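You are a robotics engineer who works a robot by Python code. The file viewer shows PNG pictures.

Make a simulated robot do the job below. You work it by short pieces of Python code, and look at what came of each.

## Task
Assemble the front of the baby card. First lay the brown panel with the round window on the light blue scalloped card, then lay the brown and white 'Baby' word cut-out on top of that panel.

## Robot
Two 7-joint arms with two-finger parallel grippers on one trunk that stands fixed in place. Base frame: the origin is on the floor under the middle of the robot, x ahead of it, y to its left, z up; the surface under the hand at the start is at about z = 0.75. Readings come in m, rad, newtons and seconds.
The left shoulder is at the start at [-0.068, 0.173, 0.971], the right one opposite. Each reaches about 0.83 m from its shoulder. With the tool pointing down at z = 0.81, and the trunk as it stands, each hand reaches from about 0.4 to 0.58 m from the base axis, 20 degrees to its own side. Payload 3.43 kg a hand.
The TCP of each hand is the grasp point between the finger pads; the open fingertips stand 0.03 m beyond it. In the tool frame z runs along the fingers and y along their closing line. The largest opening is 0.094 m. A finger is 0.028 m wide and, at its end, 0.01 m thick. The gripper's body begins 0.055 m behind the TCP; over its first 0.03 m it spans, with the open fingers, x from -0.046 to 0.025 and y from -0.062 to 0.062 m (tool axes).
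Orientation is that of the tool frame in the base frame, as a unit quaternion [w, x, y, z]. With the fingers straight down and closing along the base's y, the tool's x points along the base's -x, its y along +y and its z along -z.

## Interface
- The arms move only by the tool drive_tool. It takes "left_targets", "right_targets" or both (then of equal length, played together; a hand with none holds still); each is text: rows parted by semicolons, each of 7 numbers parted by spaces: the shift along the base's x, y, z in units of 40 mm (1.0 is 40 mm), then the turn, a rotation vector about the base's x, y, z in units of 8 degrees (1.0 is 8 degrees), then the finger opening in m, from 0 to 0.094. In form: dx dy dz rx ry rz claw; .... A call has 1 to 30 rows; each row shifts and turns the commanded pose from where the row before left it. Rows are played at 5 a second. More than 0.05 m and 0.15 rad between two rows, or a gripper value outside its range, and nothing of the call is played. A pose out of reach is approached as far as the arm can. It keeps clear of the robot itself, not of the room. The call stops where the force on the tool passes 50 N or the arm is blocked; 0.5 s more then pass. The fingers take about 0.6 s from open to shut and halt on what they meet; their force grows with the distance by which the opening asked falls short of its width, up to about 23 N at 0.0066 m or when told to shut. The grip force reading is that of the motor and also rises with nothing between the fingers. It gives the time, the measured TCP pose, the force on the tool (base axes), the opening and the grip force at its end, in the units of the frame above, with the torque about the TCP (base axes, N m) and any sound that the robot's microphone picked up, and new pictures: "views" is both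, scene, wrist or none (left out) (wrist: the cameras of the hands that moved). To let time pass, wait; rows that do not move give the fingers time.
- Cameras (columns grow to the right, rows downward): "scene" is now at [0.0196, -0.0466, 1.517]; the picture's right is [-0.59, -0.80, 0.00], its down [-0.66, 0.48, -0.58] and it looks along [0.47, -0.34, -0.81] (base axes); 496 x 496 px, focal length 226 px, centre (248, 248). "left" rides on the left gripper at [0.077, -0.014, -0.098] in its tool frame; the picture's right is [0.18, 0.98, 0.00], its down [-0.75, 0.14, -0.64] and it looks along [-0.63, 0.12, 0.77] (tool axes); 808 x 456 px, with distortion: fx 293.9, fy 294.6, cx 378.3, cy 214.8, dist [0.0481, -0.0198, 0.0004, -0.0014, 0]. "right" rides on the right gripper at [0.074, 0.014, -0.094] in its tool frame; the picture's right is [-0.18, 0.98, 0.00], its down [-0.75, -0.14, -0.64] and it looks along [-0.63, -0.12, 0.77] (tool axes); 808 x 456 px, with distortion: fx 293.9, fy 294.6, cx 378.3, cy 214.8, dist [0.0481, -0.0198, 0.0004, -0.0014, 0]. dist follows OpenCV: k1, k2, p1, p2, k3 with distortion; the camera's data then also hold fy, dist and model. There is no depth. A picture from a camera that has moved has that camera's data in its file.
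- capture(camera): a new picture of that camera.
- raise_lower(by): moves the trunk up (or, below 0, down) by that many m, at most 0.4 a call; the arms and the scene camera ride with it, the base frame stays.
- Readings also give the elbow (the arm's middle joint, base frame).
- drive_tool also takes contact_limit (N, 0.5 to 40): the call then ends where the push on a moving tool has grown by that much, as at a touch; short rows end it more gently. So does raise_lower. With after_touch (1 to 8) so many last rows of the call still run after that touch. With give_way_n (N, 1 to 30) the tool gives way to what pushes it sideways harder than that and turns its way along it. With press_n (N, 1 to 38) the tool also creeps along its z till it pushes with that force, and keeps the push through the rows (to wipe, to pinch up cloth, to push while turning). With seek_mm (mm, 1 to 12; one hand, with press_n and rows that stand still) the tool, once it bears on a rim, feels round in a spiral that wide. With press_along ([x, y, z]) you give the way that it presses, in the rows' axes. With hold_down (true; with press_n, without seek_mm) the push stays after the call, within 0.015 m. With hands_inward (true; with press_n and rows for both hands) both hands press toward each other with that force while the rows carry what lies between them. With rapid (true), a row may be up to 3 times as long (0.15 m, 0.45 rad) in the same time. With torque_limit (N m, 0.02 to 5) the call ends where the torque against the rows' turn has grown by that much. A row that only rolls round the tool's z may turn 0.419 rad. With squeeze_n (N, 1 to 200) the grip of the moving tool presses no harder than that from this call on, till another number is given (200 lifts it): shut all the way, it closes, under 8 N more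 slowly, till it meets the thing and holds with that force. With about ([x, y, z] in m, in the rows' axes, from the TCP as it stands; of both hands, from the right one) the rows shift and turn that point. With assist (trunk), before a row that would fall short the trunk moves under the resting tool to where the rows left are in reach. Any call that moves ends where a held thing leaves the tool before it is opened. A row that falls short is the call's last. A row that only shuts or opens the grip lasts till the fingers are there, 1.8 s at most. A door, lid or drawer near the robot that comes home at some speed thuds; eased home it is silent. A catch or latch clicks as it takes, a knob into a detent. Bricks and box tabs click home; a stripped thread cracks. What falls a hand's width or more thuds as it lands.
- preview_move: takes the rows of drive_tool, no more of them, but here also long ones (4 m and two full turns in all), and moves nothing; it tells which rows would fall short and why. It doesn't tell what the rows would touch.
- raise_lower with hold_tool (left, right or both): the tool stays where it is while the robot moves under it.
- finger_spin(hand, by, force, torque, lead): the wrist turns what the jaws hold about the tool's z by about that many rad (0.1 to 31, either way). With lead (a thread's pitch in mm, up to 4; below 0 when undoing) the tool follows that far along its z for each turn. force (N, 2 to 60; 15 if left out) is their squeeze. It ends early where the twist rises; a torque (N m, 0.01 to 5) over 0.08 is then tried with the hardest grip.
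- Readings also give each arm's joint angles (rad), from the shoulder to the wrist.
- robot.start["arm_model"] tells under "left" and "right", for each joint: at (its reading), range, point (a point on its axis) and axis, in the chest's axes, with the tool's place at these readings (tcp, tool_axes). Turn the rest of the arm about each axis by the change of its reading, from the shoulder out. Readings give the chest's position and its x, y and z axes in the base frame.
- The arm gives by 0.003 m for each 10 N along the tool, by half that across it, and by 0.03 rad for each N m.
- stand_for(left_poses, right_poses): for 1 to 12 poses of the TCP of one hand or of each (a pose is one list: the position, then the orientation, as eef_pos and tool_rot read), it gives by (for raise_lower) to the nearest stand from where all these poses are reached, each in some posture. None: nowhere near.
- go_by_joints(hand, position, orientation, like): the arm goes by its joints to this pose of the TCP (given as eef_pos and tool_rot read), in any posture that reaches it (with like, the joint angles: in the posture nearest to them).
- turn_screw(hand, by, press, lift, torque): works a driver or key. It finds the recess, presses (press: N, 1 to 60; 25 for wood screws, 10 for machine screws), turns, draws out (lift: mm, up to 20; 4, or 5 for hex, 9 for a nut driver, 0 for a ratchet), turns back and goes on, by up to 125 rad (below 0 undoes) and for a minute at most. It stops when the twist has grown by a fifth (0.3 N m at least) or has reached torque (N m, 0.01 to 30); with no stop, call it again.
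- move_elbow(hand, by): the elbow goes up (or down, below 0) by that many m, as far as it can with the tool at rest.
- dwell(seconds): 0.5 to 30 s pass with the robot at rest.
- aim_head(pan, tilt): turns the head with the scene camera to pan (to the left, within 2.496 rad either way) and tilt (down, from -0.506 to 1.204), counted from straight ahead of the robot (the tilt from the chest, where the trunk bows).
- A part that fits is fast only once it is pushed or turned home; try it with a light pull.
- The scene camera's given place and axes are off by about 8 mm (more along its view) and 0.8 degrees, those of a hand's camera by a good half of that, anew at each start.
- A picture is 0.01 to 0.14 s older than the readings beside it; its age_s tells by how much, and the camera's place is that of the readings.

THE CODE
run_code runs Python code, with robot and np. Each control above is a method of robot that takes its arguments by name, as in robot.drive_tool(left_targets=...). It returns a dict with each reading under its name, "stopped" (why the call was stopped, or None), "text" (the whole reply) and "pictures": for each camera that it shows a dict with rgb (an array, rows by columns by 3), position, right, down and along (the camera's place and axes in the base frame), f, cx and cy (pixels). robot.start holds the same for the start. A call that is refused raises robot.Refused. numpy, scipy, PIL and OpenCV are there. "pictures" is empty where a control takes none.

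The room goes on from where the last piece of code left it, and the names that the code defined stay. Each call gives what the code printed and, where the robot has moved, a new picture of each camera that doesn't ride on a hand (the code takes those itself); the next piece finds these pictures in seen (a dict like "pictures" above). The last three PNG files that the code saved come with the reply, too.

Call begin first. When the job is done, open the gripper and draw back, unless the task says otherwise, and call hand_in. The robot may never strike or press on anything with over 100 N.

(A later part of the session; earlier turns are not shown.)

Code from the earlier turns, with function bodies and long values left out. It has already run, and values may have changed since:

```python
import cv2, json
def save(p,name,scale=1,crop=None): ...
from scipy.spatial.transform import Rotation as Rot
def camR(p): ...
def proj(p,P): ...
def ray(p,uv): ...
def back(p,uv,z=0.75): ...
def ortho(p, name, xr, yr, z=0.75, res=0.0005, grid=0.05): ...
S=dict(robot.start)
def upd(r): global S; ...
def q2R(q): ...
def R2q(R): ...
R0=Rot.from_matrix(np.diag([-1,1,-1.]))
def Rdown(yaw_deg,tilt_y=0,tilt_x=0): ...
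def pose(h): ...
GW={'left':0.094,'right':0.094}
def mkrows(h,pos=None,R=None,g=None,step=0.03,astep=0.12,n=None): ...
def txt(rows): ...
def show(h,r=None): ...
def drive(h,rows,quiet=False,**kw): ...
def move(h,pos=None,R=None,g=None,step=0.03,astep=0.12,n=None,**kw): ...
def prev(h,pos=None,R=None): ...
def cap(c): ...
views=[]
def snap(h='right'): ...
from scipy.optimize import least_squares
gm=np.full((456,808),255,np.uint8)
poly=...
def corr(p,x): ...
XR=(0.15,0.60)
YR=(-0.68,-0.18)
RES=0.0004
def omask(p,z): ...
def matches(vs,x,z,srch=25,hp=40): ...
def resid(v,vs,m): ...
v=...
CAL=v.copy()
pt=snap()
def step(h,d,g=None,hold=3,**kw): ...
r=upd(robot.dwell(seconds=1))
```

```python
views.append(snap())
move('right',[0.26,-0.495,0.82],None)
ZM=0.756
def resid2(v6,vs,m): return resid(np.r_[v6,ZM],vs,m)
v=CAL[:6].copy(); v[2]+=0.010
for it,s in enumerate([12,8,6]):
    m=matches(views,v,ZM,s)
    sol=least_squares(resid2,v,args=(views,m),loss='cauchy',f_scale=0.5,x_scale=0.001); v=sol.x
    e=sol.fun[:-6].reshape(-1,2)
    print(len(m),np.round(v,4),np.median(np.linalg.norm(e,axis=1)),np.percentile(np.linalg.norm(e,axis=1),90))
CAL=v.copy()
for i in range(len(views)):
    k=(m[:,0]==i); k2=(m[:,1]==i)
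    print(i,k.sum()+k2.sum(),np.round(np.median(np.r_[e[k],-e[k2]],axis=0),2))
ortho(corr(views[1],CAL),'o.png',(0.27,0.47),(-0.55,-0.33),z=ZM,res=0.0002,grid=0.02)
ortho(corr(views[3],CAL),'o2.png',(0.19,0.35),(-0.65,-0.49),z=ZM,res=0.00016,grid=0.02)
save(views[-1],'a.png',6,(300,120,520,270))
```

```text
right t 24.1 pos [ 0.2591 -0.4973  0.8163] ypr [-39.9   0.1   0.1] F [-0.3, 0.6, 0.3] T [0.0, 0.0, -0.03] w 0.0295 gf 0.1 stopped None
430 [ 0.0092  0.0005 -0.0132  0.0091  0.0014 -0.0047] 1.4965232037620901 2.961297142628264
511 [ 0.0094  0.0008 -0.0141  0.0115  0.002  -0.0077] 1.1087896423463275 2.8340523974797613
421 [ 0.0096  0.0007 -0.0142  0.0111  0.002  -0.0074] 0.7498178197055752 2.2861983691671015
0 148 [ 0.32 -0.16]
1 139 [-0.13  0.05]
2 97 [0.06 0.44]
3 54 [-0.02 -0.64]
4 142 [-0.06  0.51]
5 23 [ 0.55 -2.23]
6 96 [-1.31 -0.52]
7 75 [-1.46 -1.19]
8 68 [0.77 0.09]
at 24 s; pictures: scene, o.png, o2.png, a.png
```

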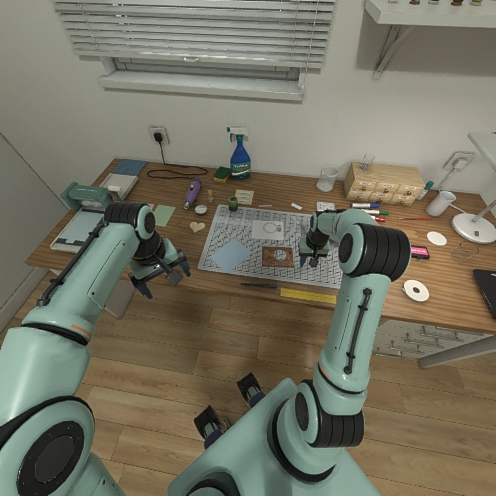

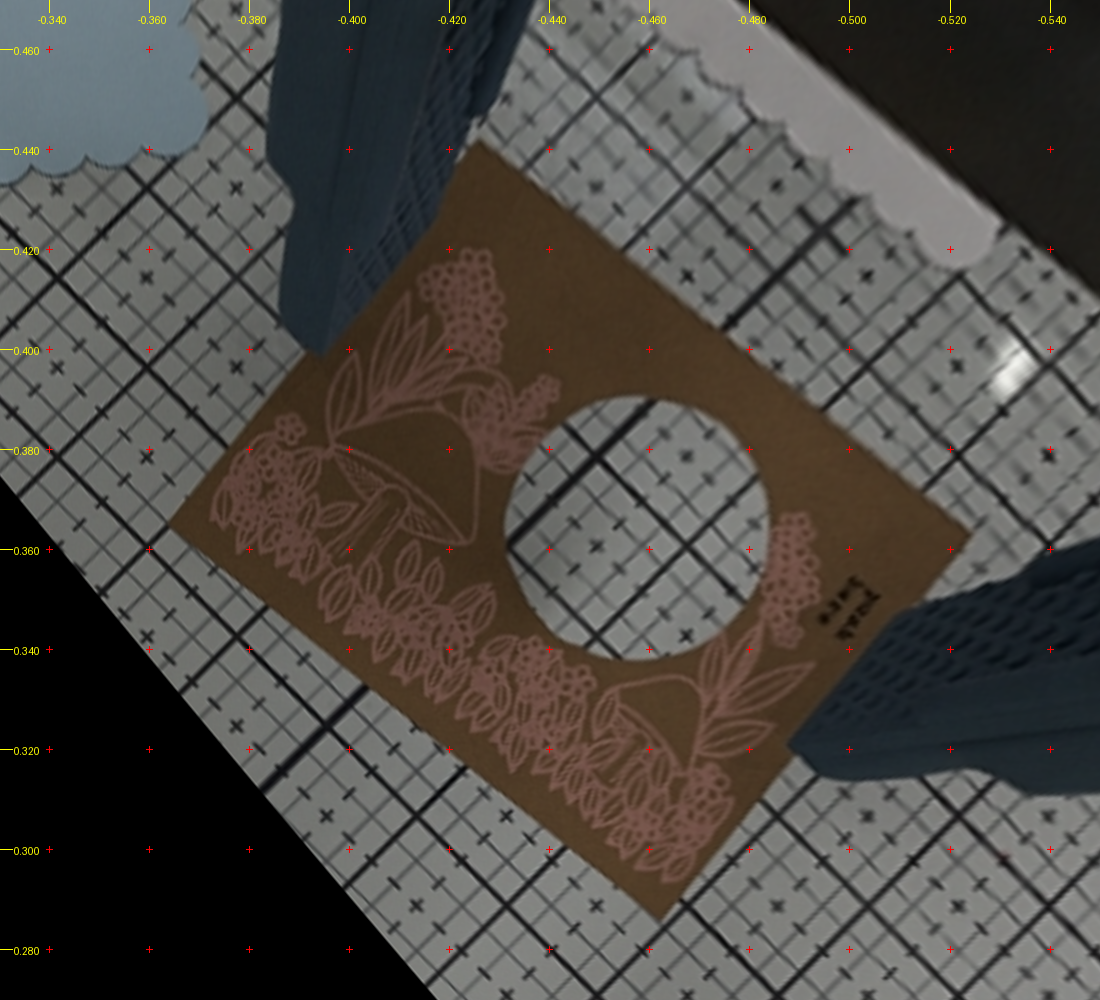

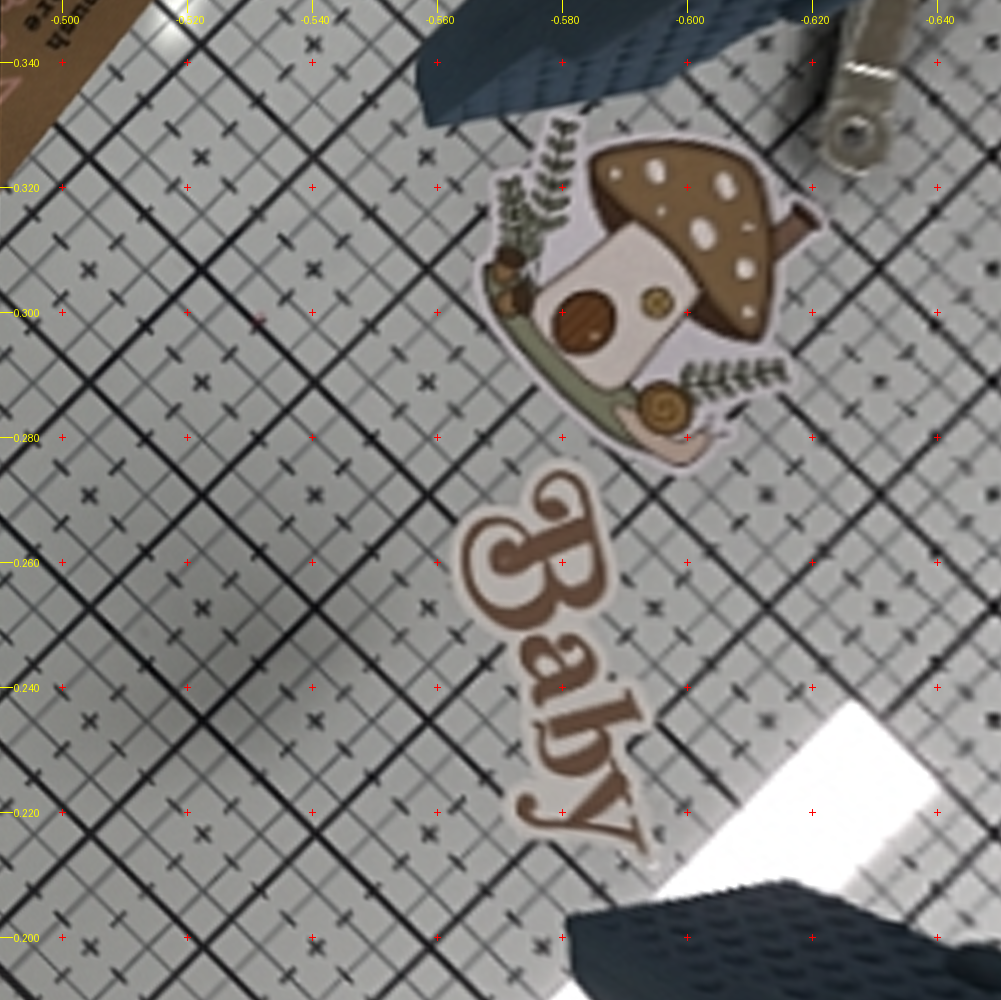

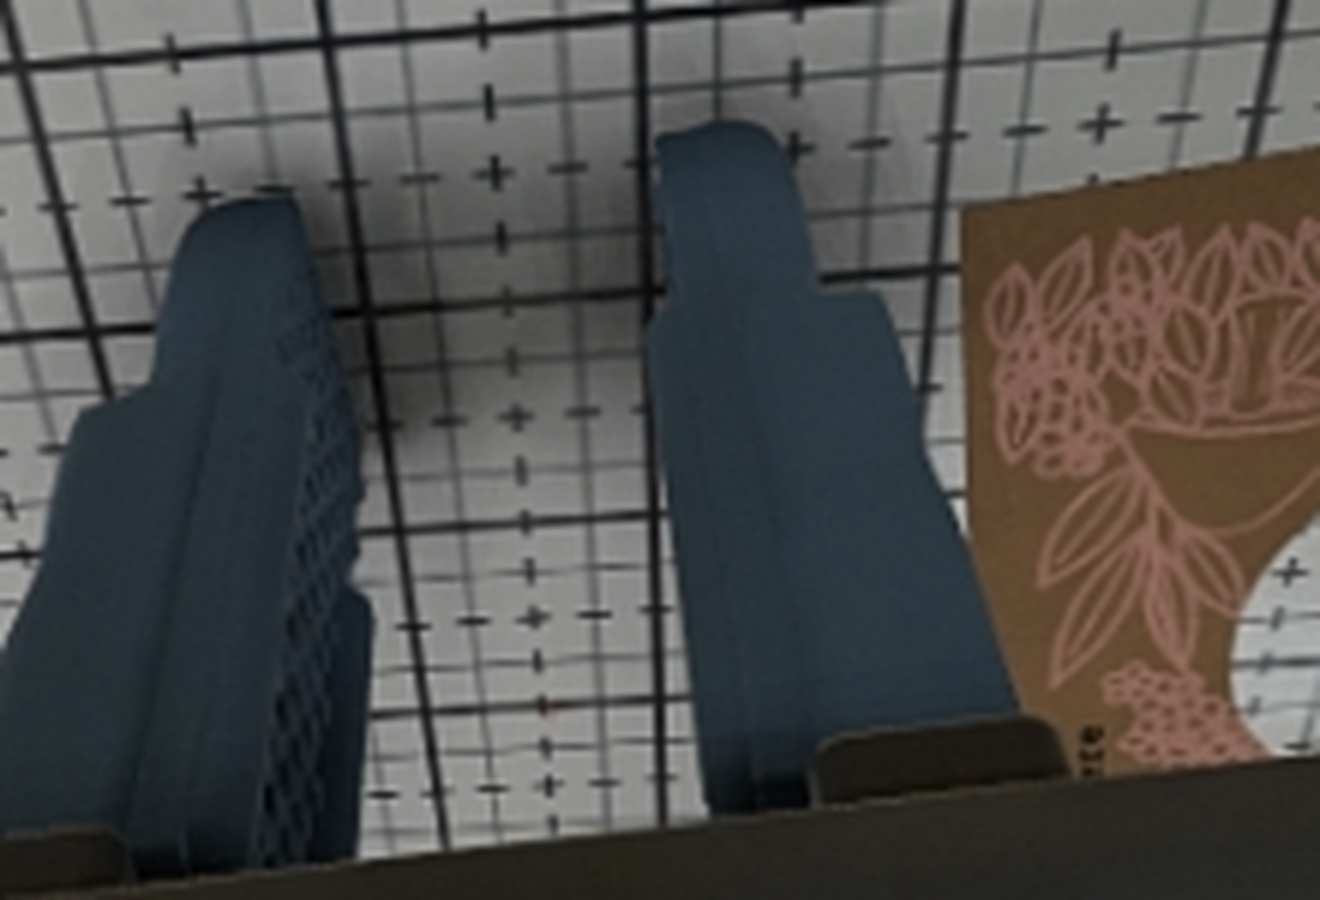

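```python
# mat frame: origin at a thick crossing, axes u,v
MAT=np.array([0.2707,-0.5403,np.radians(-45.0),0.0254])
def matP(ij,M=None,z=None):
    M=MAT if M is None else M
    ij=np.asarray(ij,float).reshape(-1,2)*M[3]; c,s=np.cos(M[2]),np.sin(M[2])
    return np.c_[M[0]+c*ij[:,0]-s*ij[:,1],M[1]+s*ij[:,0]+c*ij[:,1],np.full(len(ij),ZM if z is None else z)]
def gridpts(p,srch=3.0,maxd=0.26,thr=0.6,mask=None):
    g=cv2.cvtColor(np.asarray(p['rgb']).astype(np.uint8),cv2.COLOR_RGB2GRAY).astype(np.float32)
    mask=gm if mask is None else mask
    rs=0.25; hp=32; sr=int(srch/rs)
    a=np.arange(-hp,hp+1)*rs
    l=np.exp(-(a/0.8)**2/2)+0.3*np.exp(-((np.abs(a)-6.35)/0.6)**2/2)
    T=(-np.maximum(l[:,None],l[None,:])).astype(np.float32)
    b=np.arange(-hp-sr,hp+sr+1)*rs/25.4
    A,B=np.meshgrid(b,b,indexing='ij')
    out=[]
    for i in range(-8,13):
        for j in range(-8,20):
            P=matP([i,j])[0]
            if np.linalg.norm(P-p['position'])>maxd: continue
            uv0=proj(p,P)[0]
            if not(5<uv0[0]<803 and 5<uv0[1]<450): continue
            uv=proj(p,matP(np.c_[A.ravel()+i,B.ravel()+j])).reshape(*A.shape,2).astype(np.float32)
            if cv2.remap(mask,uv[...,0],uv[...,1],cv2.INTER_NEAREST).min()<255: continue
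            o=cv2.remap(g,uv[...,0],uv[...,1],cv2.INTER_CUBIC)
            m=cv2.matchTemplate(o,T,cv2.TM_CCOEFF_NORMED)
            r,c=np.unravel_index(m.argmax(),m.shape)
            if m[r,c]<thr or r in(0,2*sr) or c in(0,2*sr): continue
            dr=(m[r-1,c]-m[r+1,c])/(2*(m[r-1,c]-2*m[r,c]+m[r+1,c])); dc=(m[r,c-1]-m[r,c+1])/(2*(m[r,c-1]-2*m[r,c]+m[r,c+1]))
            out.append((i,j,*proj(p,matP([i+(r+dr-sr)*rs/25.4,j+(c+dc-sr)*rs/25.4]))[0],m[r,c]))
    return np.array(out)
def refine(p,x0=None,srch=(5,2.5),verbose=True,**kw):
    x=CAL.copy() if x0 is None else x0.copy()
    for s in srch:
        G=gridpts(corr(p,x),s,**kw)
        f=lambda x:(proj(corr(p,x),matP(G[:,:2]))-G[:,2:4]).ravel()
        sol=least_squares(f,x,loss='cauchy',f_scale=0.4,x_scale=0.001); x=sol.x
    e=np.linalg.norm(sol.fun.reshape(-1,2),axis=1)
    if verbose: print(len(G),'med px',round(np.median(e),2),np.round(x*1000,1))
    return x,G
GS=[]
for p in views:
    x,G=refine(p); GS.append(G)
```

```text
Traceback (most recent call last):
  File "code10", line 44, in <module>
    x,G=refine(p); GS.append(G)
        ~~~~~~^^^
  File "code10", line 38, in refine
    sol=least_squares(f,x,loss='cauchy',f_scale=0.4,x_scale=0.001); x=sol.x
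  File "code10", line 37, in <lambda>
    f=lambda x:(proj(corr(p,x),matP(G[:,:2]))-G[:,2:4]).ravel()
                                    ~^^^^^^
IndexError: too many indices for array: array is 1-dimensional, but 2 were indexed
at 24 s; pictures: none, as the robot has not moved
```

```python
MAT=np.array([0.2708,-0.5223,np.radians(-45.0),0.0254])
GS=[]
for p in views:
    try:
        x,G=refine(p); GS.append(G)
    except Exception as ex: print('fail',ex); GS.append(None)
```

```text
15 med px 0.07 [  9.1  -1.7 -13.6   5.9   1.6  -6.9]
25 med px 0.08 [  8.4  -1.  -14.3   7.2   4.8  -7. ]
17 med px 0.07 [  7.7  -0.7 -13.3   7.9   2.2 -10.4]
36 med px 0.07 [  9.1   0.2 -13.4   8.    3.3  -5.2]
16 med px 0.05 [  9.   -1.  -13.3   9.    2.2  -4.5]
16 med px 0.03 [  8.9   0.6 -14.4   4.7  -0.1  -6.1]
14 med px 0.05 [  8.7   0.  -15.1   7.   -0.3  -8.7]
29 med px 0.08 [  8.1   1.7 -13.3   6.8   2.6  -7.9]
31 med px 0.1 [  9.1  -0.3 -14.2   7.1   3.5  -5.8]
at 24 s; pictures: none, as the robot has not moved
```

```python
def fj(w):
    M=np.r_[w[6:9],0.0254]
    return np.concatenate([(proj(corr(p,w[:6]),matP(G[:,:2],M))-G[:,2:4]).ravel()/np.sqrt(len(G)/20) for p,G in zip(views,GS)])
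sol=least_squares(fj,np.r_[CAL,MAT[:3]],loss='soft_l1',f_scale=1,x_scale=0.001)
print(np.round(sol.x,5),np.degrees(sol.x[8]),np.median(np.abs(sol.fun)))
CAL=sol.x[:6].copy(); MAT[:3]=sol.x[6:9]
for p in views:
    x,G=refine(p); p['x']=x
# fingertip inner near corners in the contact view
pc=corr(views[-1],views[-1]['x'])
uv=np.array([[300+297/6-0.42,120+198/6-0.42],[300+658/6-0.42,120+137/6-0.42]])
Pf=back(pc,uv,ZM); print(Pf, views[-1]['tR'].inv().apply(Pf-views[-1]['tp']), np.linalg.norm(Pf[0]-Pf[1]))
ortho(pc,'o.png',(0.21,0.33),(-0.56,-0.43),z=ZM,res=0.00012,grid=0.01)
```

```text
[ 9.4700e-03  2.8000e-04 -1.3860e-02  9.0700e-03 -1.0900e-03 -8.6300e-03
  2.7120e-01 -5.2220e-01 -7.8254e-01] -44.83633479857828 0.5201019191190559
15 med px 0.06 [  9.2  -1.6 -13.6   5.9   1.6  -9.8]
25 med px 0.08 [  8.5  -0.9 -14.3   7.2   4.8  -9.9]
17 med px 0.07 [  8.   -0.7 -13.3   7.8   2.1 -13.2]
36 med px 0.07 [  9.1   0.5 -13.4   8.    3.3  -8.1]
16 med px 0.05 [  8.8  -0.9 -13.3   9.    2.2  -7.4]
16 med px 0.03 [  8.9   1.  -14.4   4.7  -0.1  -8.9]
14 med px 0.05 [  9.2   0.3 -14.9   7.7  -0.3 -11.4]
29 med px 0.08 [  7.9   1.7 -13.3   6.8   2.6 -10.8]
31 med px 0.1 [  8.9  -0.3 -14.2   7.1   3.5  -8.7]
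[[ 0.24157789 -0.49918687  0.756     ]
 [ 0.26146332 -0.47487554  0.756     ]] [[ 0.0119439  -0.0171556   0.03023422]
 [ 0.012271    0.01425083  0.03021341]] 0.03140813598294908
at 24 s; pictures: o.png
```

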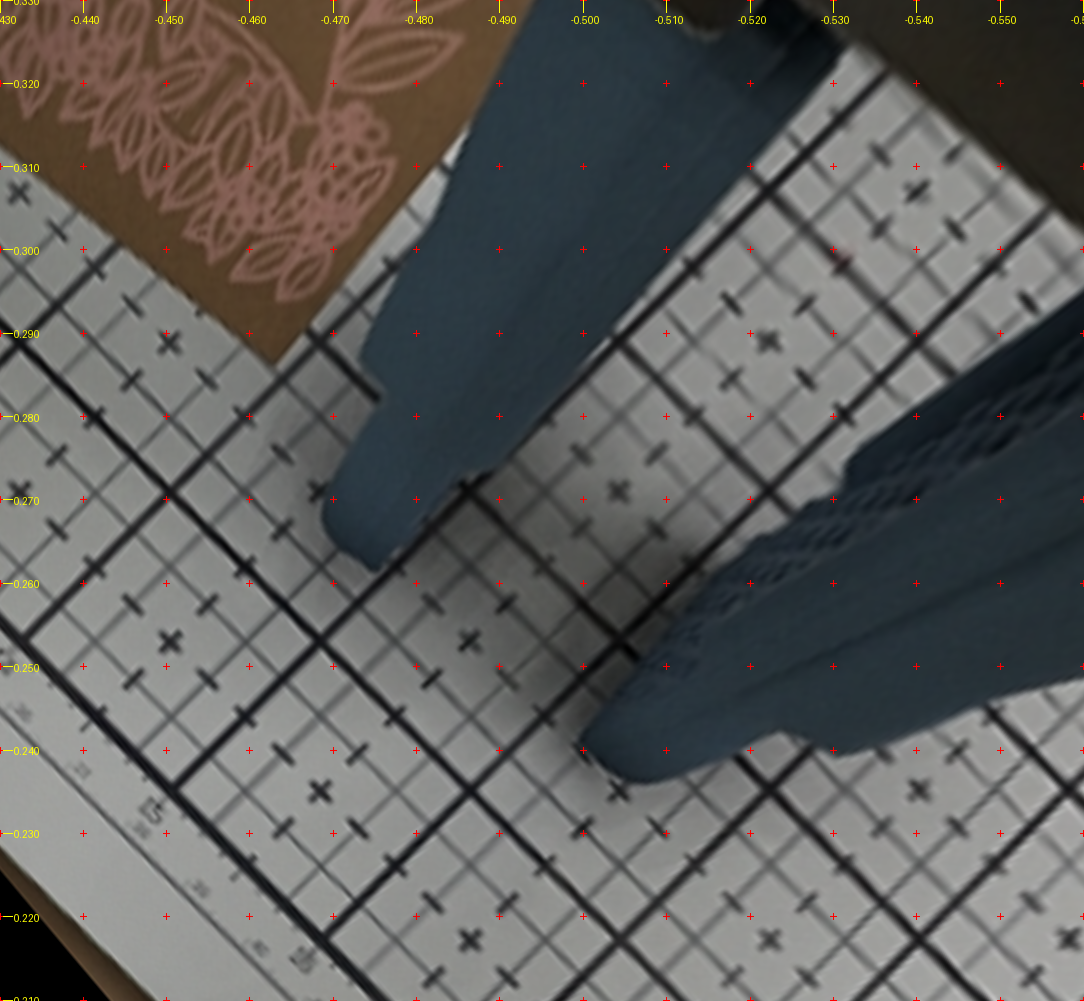

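```python
def patch(p,c,z,half=0.012,res=0.0002):
    return cv2.cvtColor(ortho(p,None,(c[0]-half,c[0]+half),(c[1]-half,c[1]+half),z,res,0),cv2.COLOR_RGB2GRAY).astype(np.float32)
def vis(p,c,half=0.012):
    uv=proj(p,[[c[0]+a,c[1]+b,ZM] for a in(-half,0,half) for b in(-half,0,half)])
    return all(0<=u<807 and 0<=v<455 and gm[int(v),int(u)] for u,v in uv)
V=[corr(p,p['x']) for p in views]
def height(c,Vs,half=0.012,zs=np.arange(-0.001,0.003,0.00005)):
    vv=[p for p in Vs if vis(p,c,half)]
    sc=[]
    for dz in zs:
        A=[patch(p,c,ZM+dz,half) for p in vv]
        A=[cv2.GaussianBlur(a,(0,0),1.5)-cv2.GaussianBlur(a,(0,0),10) for a in A]
        A=np.array([((a-a.mean())/a.std()).ravel() for a in A])
        C=A@A.T/A.shape[1]; sc.append((C.sum()-len(vv))/(len(vv)*(len(vv)-1)))
    return len(vv),round(zs[np.argmax(sc)]*1000,2),round(max(sc),3)
for nm,c,h in [('panel1',(0.365,-0.395),0.012),('panel2',(0.335,-0.43),0.01),('panel3',(0.315,-0.46),0.01),('window',(0.364,-0.457),0.012),('mat',(0.30,-0.51),0.012),('word',(0.259,-0.576),0.007),('mush',(0.305,-0.592),0.012)]:
    print(nm,height(c,V,h))
ortho(V[0],'o.png',(0.27,0.47),(-0.55,-0.33),z=ZM,res=0.0002,grid=0.02)
ortho(V[5],'o2.png',(0.39,0.57),(-0.39,-0.19),z=ZM,res=0.0002,grid=0.02)
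ortho(V[6],'o3.png',(0.39,0.57),(-0.39,-0.19),z=ZM,res=0.0002,grid=0.02)
```

```text
panel1 (5, np.float64(0.5), np.float32(0.942))
panel2 (5, np.float64(0.6), np.float32(0.941))
panel3 (5, np.float64(0.65), np.float32(0.938))
window (4, np.float64(-0.05), np.float32(0.971))
mat (7, np.float64(0.15), np.float32(0.735))
word (6, np.float64(1.2), np.float32(0.954))
mush (4, np.float64(0.95), np.float32(0.914))
at 24 s; pictures: o.png, o2.png, o3.png
```

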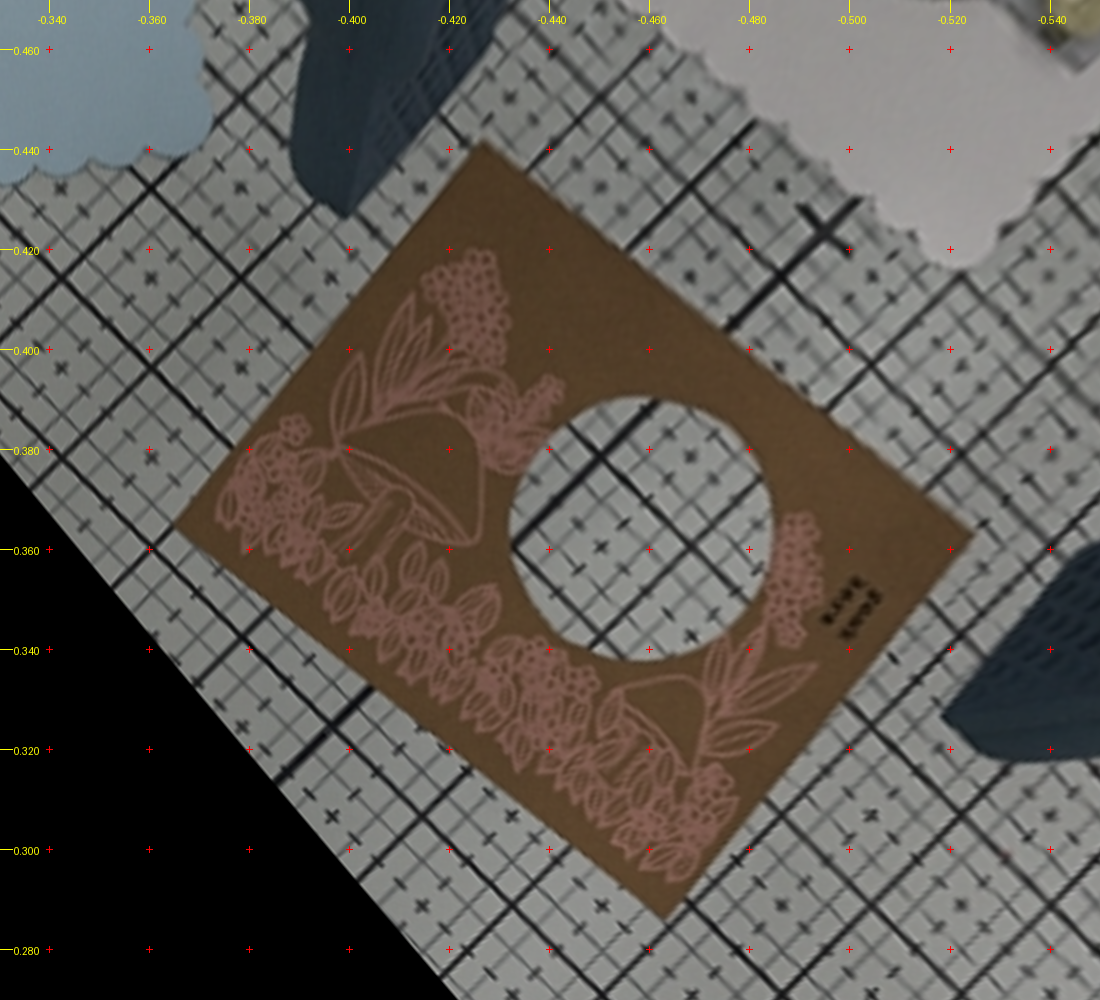

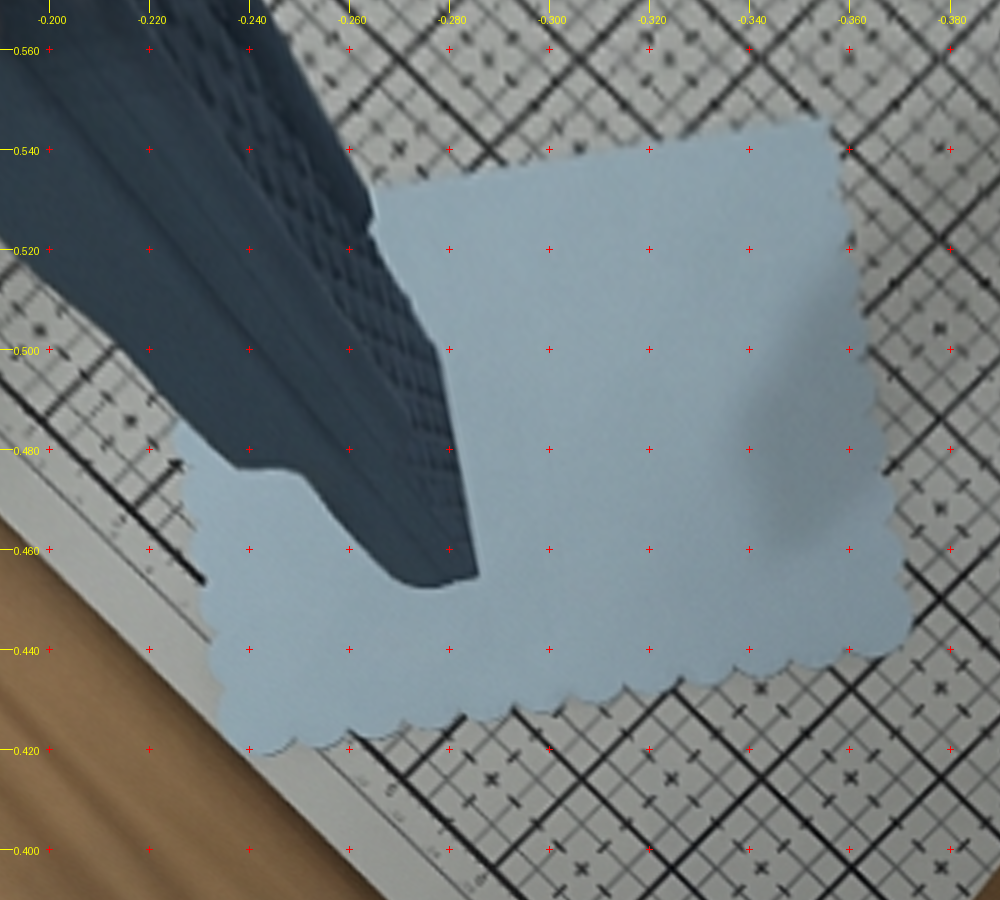

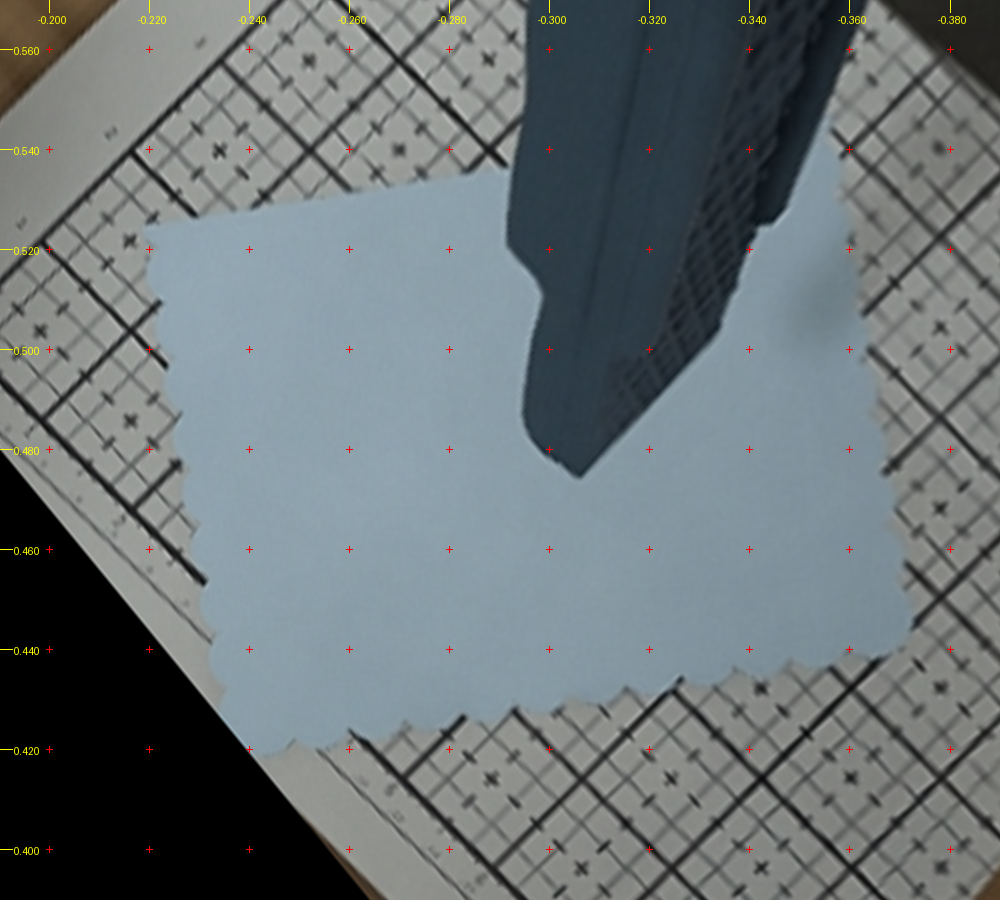

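```python
def axes(yaw):
    a=np.radians(yaw); return np.array([np.cos(a),np.sin(a),0]),np.array([-np.sin(a),np.cos(a),0])
PAN=np.array([0.364,-0.4448,ZM]); PYAW=-38.8
CARD=np.array([0.4822,-0.2963,ZM]); CYAW=9.2
ZT=0.7863
def look(verbose=True,**kw):
    p=snap(); x,G=refine(p,verbose=verbose,**kw); p['x']=x
    q=corr(p,x); q0=corr(p,CAL)
    # tool pose as seen against the mat
    Rv=Rot.from_matrix(camR(q).T@camR(q0))*p['tR']
    Pv=q['position']-Rv.apply(p['tR'].inv().apply(q0['position']-p['tp']))
    q['vp']=Pv;q['vR']=Rv
    if verbose: print('visual tcp',np.round(Pv,4),'tip',np.round(Pv+Rv.apply([0,0,0.0303]),4),np.round((Rv*R0.inv()).as_euler('ZYX',degrees=True),2))
    return q
up,lf=axes(PYAW)
G1=PAN+up*0.0087+lf*0.0382
move('right',[G1[0],G1[1],0.82],Rdown(PYAW),g=0.066)
move('right',[G1[0],G1[1],0.795],Rdown(PYAW),step=0.01)
step('right',[0,0,0])
q=look(); print(G1)
save(q,'a.png',3,(200,50,600,300))
```

```text
right t 25.9 pos [ 0.3977 -0.42    0.8207] ypr [-38.9  -0.2  -0.5] F [1.3, 0.0, -0.2] T [0.04, -0.02, 0.01] w 0.0653 gf 0.0 stopped None
right t 27.0 pos [ 0.3932 -0.42    0.7933] ypr [-38.9   0.4   0.4] F [-0.2, 0.4, -0.2] T [0.02, 0.0, 0.02] w 0.0653 gf 0.1 stopped None
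right t 27.8 pos [ 0.3933 -0.42    0.7935] ypr [-38.9   0.4   0.5] F [0.4, -0.3, 0.0] T [-0.01, 0.0, 0.01] w 0.0653 gf 0.1 stopped None
15 med px 0.13 [  9.2  -0.2 -13.5   8.    3.5  -9.9]
visual tcp [ 0.3929 -0.4201  0.7928] tip [ 0.3928 -0.4196  0.7625] [-38.82   0.67   0.53]
[ 0.39471651 -0.42048074  0.756     ]
at 28 s; pictures: scene, a.png
```

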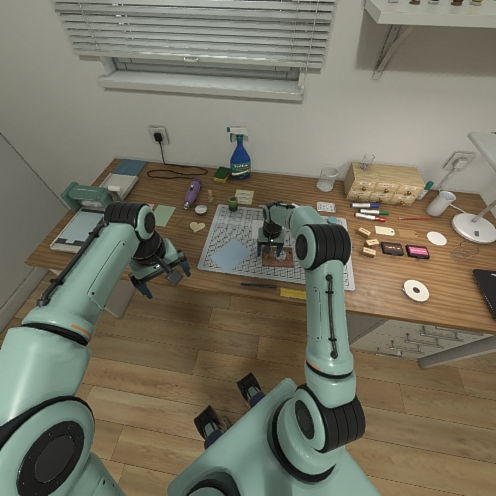

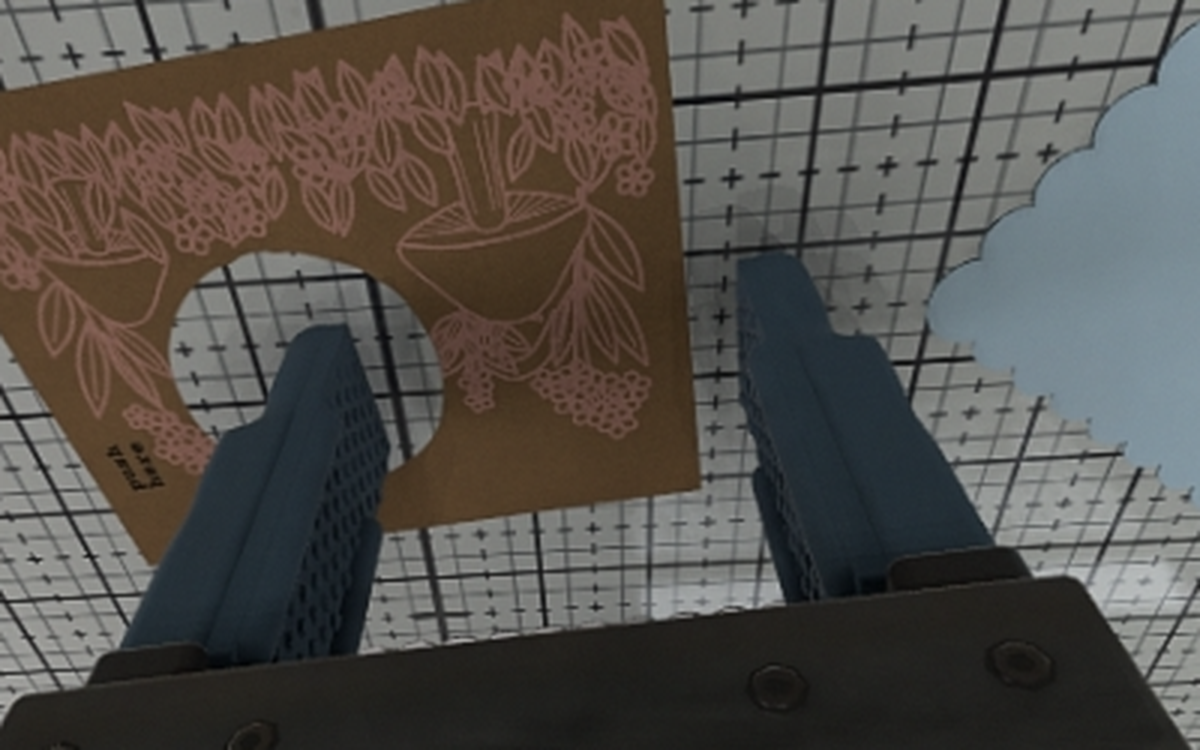

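```python
def settle(h,pos,R,tol=0.0006,atol=0.1,it=4,gain=0.8):
    for i in range(it):
        p0,Ra=pose(h); d=np.array(pos)-p0; rv=np.degrees((R*Ra.inv()).as_rotvec())
        if np.linalg.norm(d)<tol and np.linalg.norm(rv)<atol*1.5: break
        drive(h,[list(d*gain/0.04)+list(rv*gain/8)+[GW[h]]]+[[0]*6+[GW[h]]]*2,quiet=True)
    show(h)
settle('right',[G1[0],G1[1],0.791],Rdown(PYAW))
q=look()
r=upd(robot.dwell(seconds=1.5)); show('right')
r=drive('right',[[0,0,-0.001/0.04,0,0,0,GW['right']]]*9,contact_limit=3)
r=upd(robot.dwell(seconds=1.5)); show('right')
q=look()
save(q,'a.png',3,(200,50,600,300))
```

```text
right t 30.6 pos [ 0.3941 -0.4211  0.7915] ypr [-39.2   0.4  -0. ] F [-0.1, 0.7, -0.2] T [-0.03, 0.01, 0.03] w 0.0653 gf 0.1 stopped None
14 med px 0.1 [  8.7   0.2 -14.6   7.8   3.6  -9.7]
visual tcp [ 0.3944 -0.4211  0.7919] tip [ 0.3942 -0.4209  0.7616] [-39.09   0.63   0.06]
right t 32.1 pos [ 0.3942 -0.4211  0.7915] ypr [-39.2   0.4  -0. ] F [0.7, 0.5, 0.7] T [0.0, 0.01, 0.0] w 0.0653 gf 0.0 stopped None
right t 34.4 pos [ 0.3955 -0.4221  0.7858] ypr [-38.9   0.4  -0. ] F [0.2, 0.1, 0.4] T [0.01, 0.0, 0.0] w 0.0653 gf 0.1 stopped stopped in row 9 (right hand): the force on the tool changed by as much as was asked; the commanded pose now lies on the row's line, as far along as the tool got
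right t 35.9 pos [ 0.3955 -0.4221  0.7858] ypr [-39.    0.4   0.1] F [0.3, 0.2, -0.7] T [0.02, -0.01, 0.02] w 0.0653 gf 0.0 stopped None
14 med px 0.1 [  9.   -0.2 -14.1   8.    4.5  -9.5]
visual tcp [ 0.3952 -0.4222  0.7855] tip [ 0.395  -0.4219  0.7553] [-38.96   0.72   0.16]
at 36 s; pictures: scene, a.png
```

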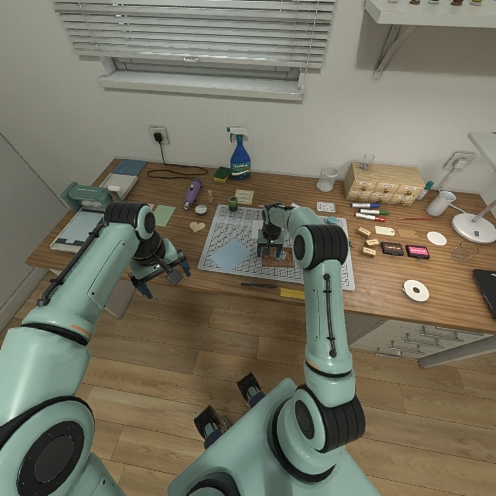

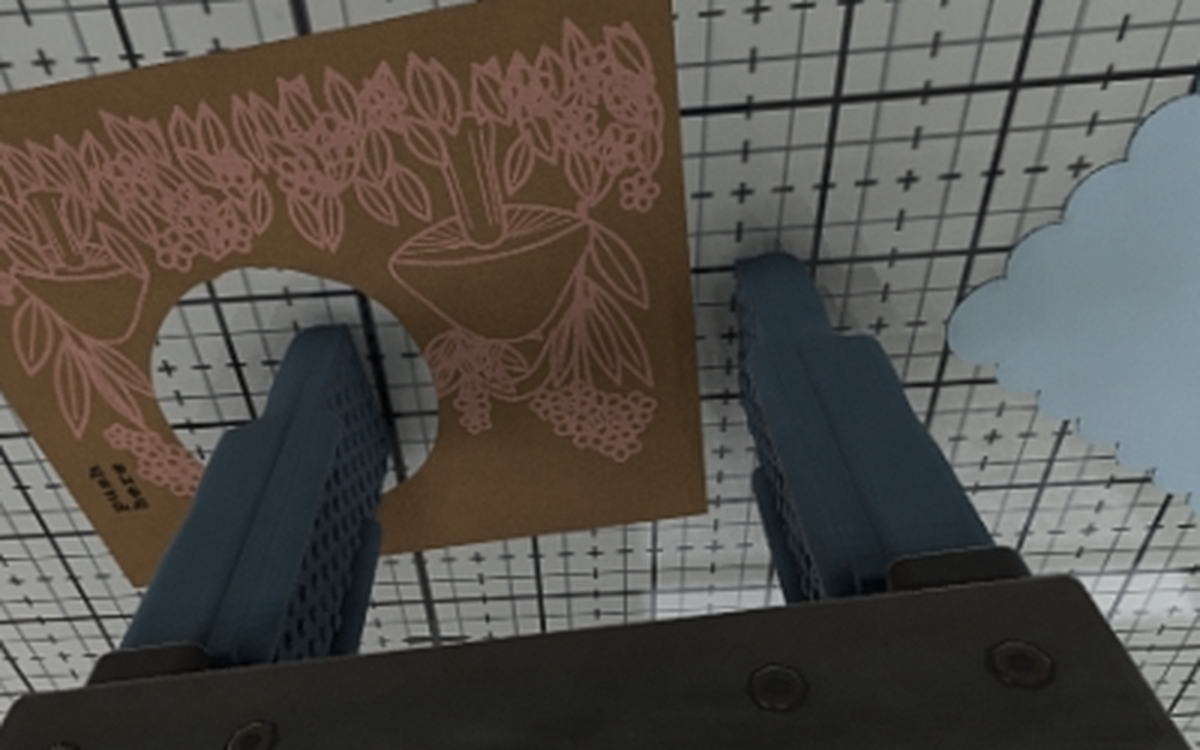

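```python
def cop(h='right'):
    P,R=pose(h); F=R.inv().apply(S[h+'_contact_force']); T=R.inv().apply(S[h+'_torque'])
    Tt=T-np.cross([0,0,0.03],F)
    print('  tool F',np.round(F,1),'T about tip',np.round(Tt,3),'cop x,y mm',np.round([-Tt[1]/F[2]*1000,Tt[0]/F[2]*1000],0))
for i in range(5):
    step('right',[0,0,-0.0005]); cop()
    if S['right_contact_force'][2]>3.5: break
r=upd(robot.dwell(seconds=2)); show('right'); cop()
```

```text
right t 36.7 pos [ 0.3955 -0.4221  0.7858] ypr [-39.    0.4   0.1] F [1.2, 0.2, 0.7] T [0.04, -0.01, -0.03] w 0.0653 gf 0.1 stopped None
  tool F [-0.8  0.9 -0.7] T about tip [-0.01   0.041  0.03 ] cop x,y mm [59. 15.]
right t 37.6 pos [ 0.3955 -0.4221  0.7858] ypr [-39.    0.3   0. ] F [-0.1, 0.6, 2.8] T [-0.04, -0.04, 0.0] w 0.0653 gf 0.0 stopped None
  tool F [ 0.5  0.4 -2.8] T about tip [ 0.018 -0.07  -0.   ] cop x,y mm [-25.  -6.]
right t 38.5 pos [ 0.3955 -0.4221  0.7857] ypr [-39.    0.3   0. ] F [-0.7, -0.6, 5.9] T [-0.02, 0.01, -0.02] w 0.0653 gf 0.1 stopped None
  tool F [ 0.2 -0.9 -5.9] T about tip [-0.005 -0.011  0.02 ] cop x,y mm [-2.  1.]
right t 40.5 pos [ 0.3955 -0.4221  0.7857] ypr [-39.    0.3   0. ] F [-0.3, 0.8, 4.4] T [-0.02, -0.02, -0.02] w 0.0653 gf 0.0 stopped None
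  tool F [ 0.8  0.4 -4.4] T about tip [ 0.016 -0.051  0.02 ] cop x,y mm [-12.  -4.]
at 41 s; pictures: scene
```

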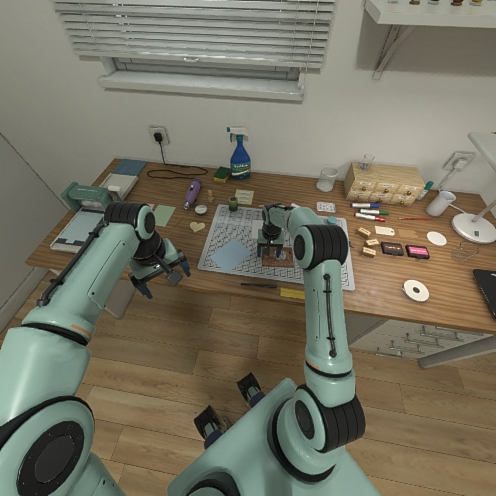

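```python
step('right',[0,0,0.0004]); cop()
r=drive('right',[[0,0,0,0,0,0,0.058],[0,0,0,0,0,0,0.058]],squeeze_n=5)
r=drive('right',[[0,0,0,0,0,0,0.044]]*5,squeeze_n=5); print(r['text'][-400:]); cop()
q=look()
save(q,'a.png',3,(200,50,600,300))
```

```text
right t 41.4 pos [ 0.3955 -0.4221  0.7858] ypr [-39.    0.3   0. ] F [-0.1, -0.2, 3.2] T [-0.04, -0.03, 0.0] w 0.0653 gf 0.1 stopped None
  tool F [-0.  -0.2 -3.2] T about tip [ 0.006 -0.047  0.   ] cop x,y mm [-15.  -2.]
right t 42.9 pos [ 0.3955 -0.4217  0.7857] ypr [-38.9   0.1  -0. ] F [0.4, 0.3, 3.2] T [-0.05, -0.01, 0.0] w 0.0599 gf 0.0 stopped None
right t 44.5 pos [ 0.3946 -0.4208  0.7856] ypr [-38.9   0.1  -0.1] F [0.8, 0.9, 2.4] T [0.1, -0.09, -0.01] w 0.0558 gf 4.2 stopped None
ght_grasp_force: 4.2
right_joint angles: [0.319, 0.583, -0.148, 1.374, -0.208, 0.901, 0.326]
right_elbow: [0.1562, -0.3243, 1.1479]
right joints allow a turn about the tool's z of: [3.316, -3.665]
trunk travel left (down, up): [-0.251, 0.085]
chest position: [-0.0974, 0.0002, 0.9763]
chest axes: [[0.9866, 0.0, -0.1629], [0.0, 1.0, -0.0002], [0.1629, 0.0002, 0.9866]]
head pan, tilt: [-0.635, 0.953]
  tool F [-0.1  1.2 -2.4] T about tip [-0.098 -0.006  0.01 ] cop x,y mm [-2. 41.]
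17 med px 0.14 [  8.2  -0.7 -14.    8.6   3.3 -11. ]
visual tcp [ 0.3948 -0.4219  0.7854] tip [ 0.3946 -0.4218  0.7551] [-38.77   0.32  -0.12]
at 45 s; pictures: scene, a.png
```

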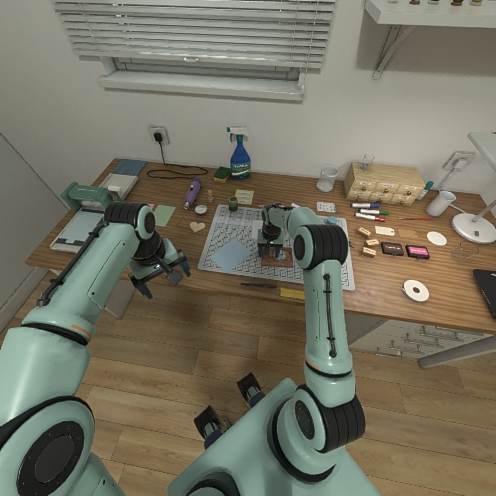

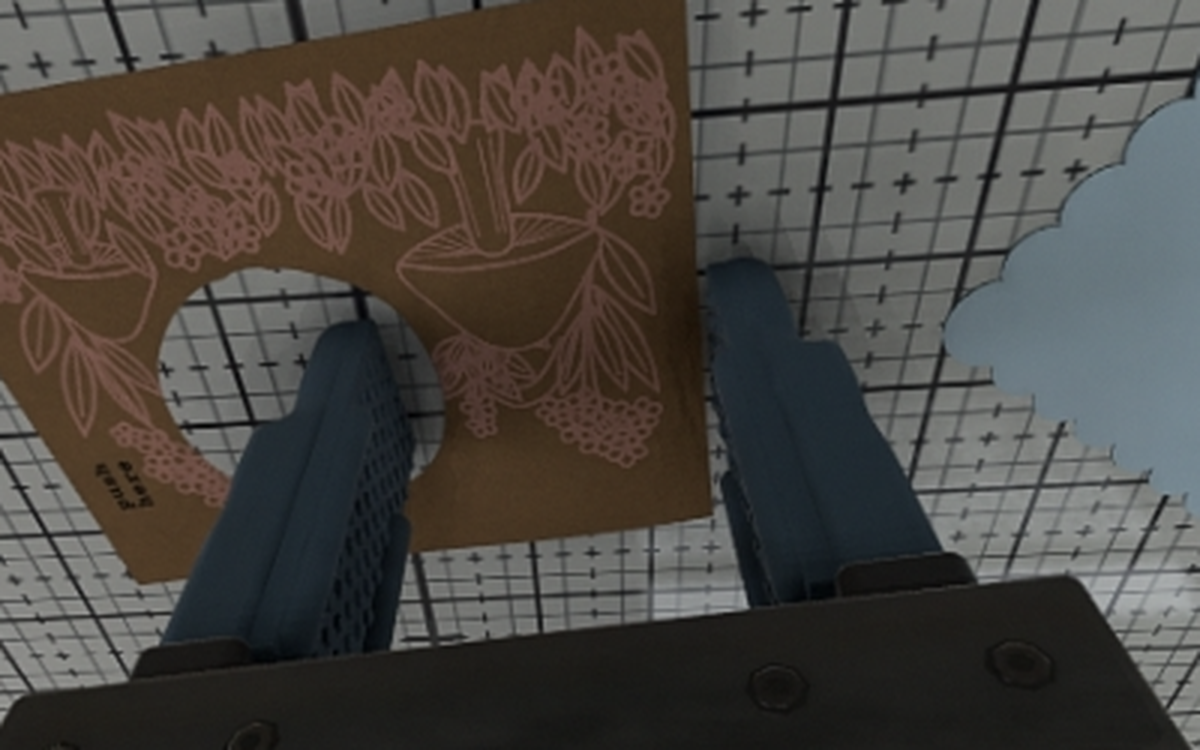

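```python
step('right',[0,0,0],hold=5); cop()
step('right',[0,0,0.0004],hold=5); cop()
q=look()
save(q,'a.png',5,(280,90,520,250))
ortho(q,'o.png',(0.33,0.45),(-0.49,-0.36),z=ZM+0.0006,res=0.00012,grid=0.01)
```

```text
right t 45.8 pos [ 0.3946 -0.4208  0.7856] ypr [-38.9   0.1  -0.1] F [0.6, 0.8, 2.2] T [0.07, -0.05, 0.02] w 0.0558 gf 4.3 stopped None
  tool F [ 0.   1.  -2.2] T about tip [-0.056  0.004 -0.02 ] cop x,y mm [ 2. 25.]
right t 47.1 pos [ 0.3946 -0.4208  0.7856] ypr [-38.9   0.1  -0.1] F [0.2, 1.8, 3.1] T [0.06, -0.07, -0.01] w 0.0558 gf 4.5 stopped None
  tool F [ 1.   1.5 -3.1] T about tip [-0.045 -0.046  0.01 ] cop x,y mm [-15.  15.]
17 med px 0.15 [  8.2  -0.7 -14.    8.6   3.3 -10.9]
visual tcp [ 0.3948 -0.4219  0.7854] tip [ 0.3946 -0.4219  0.7551] [-38.77   0.32  -0.12]
at 47 s; pictures: scene, a.png, o.png
```

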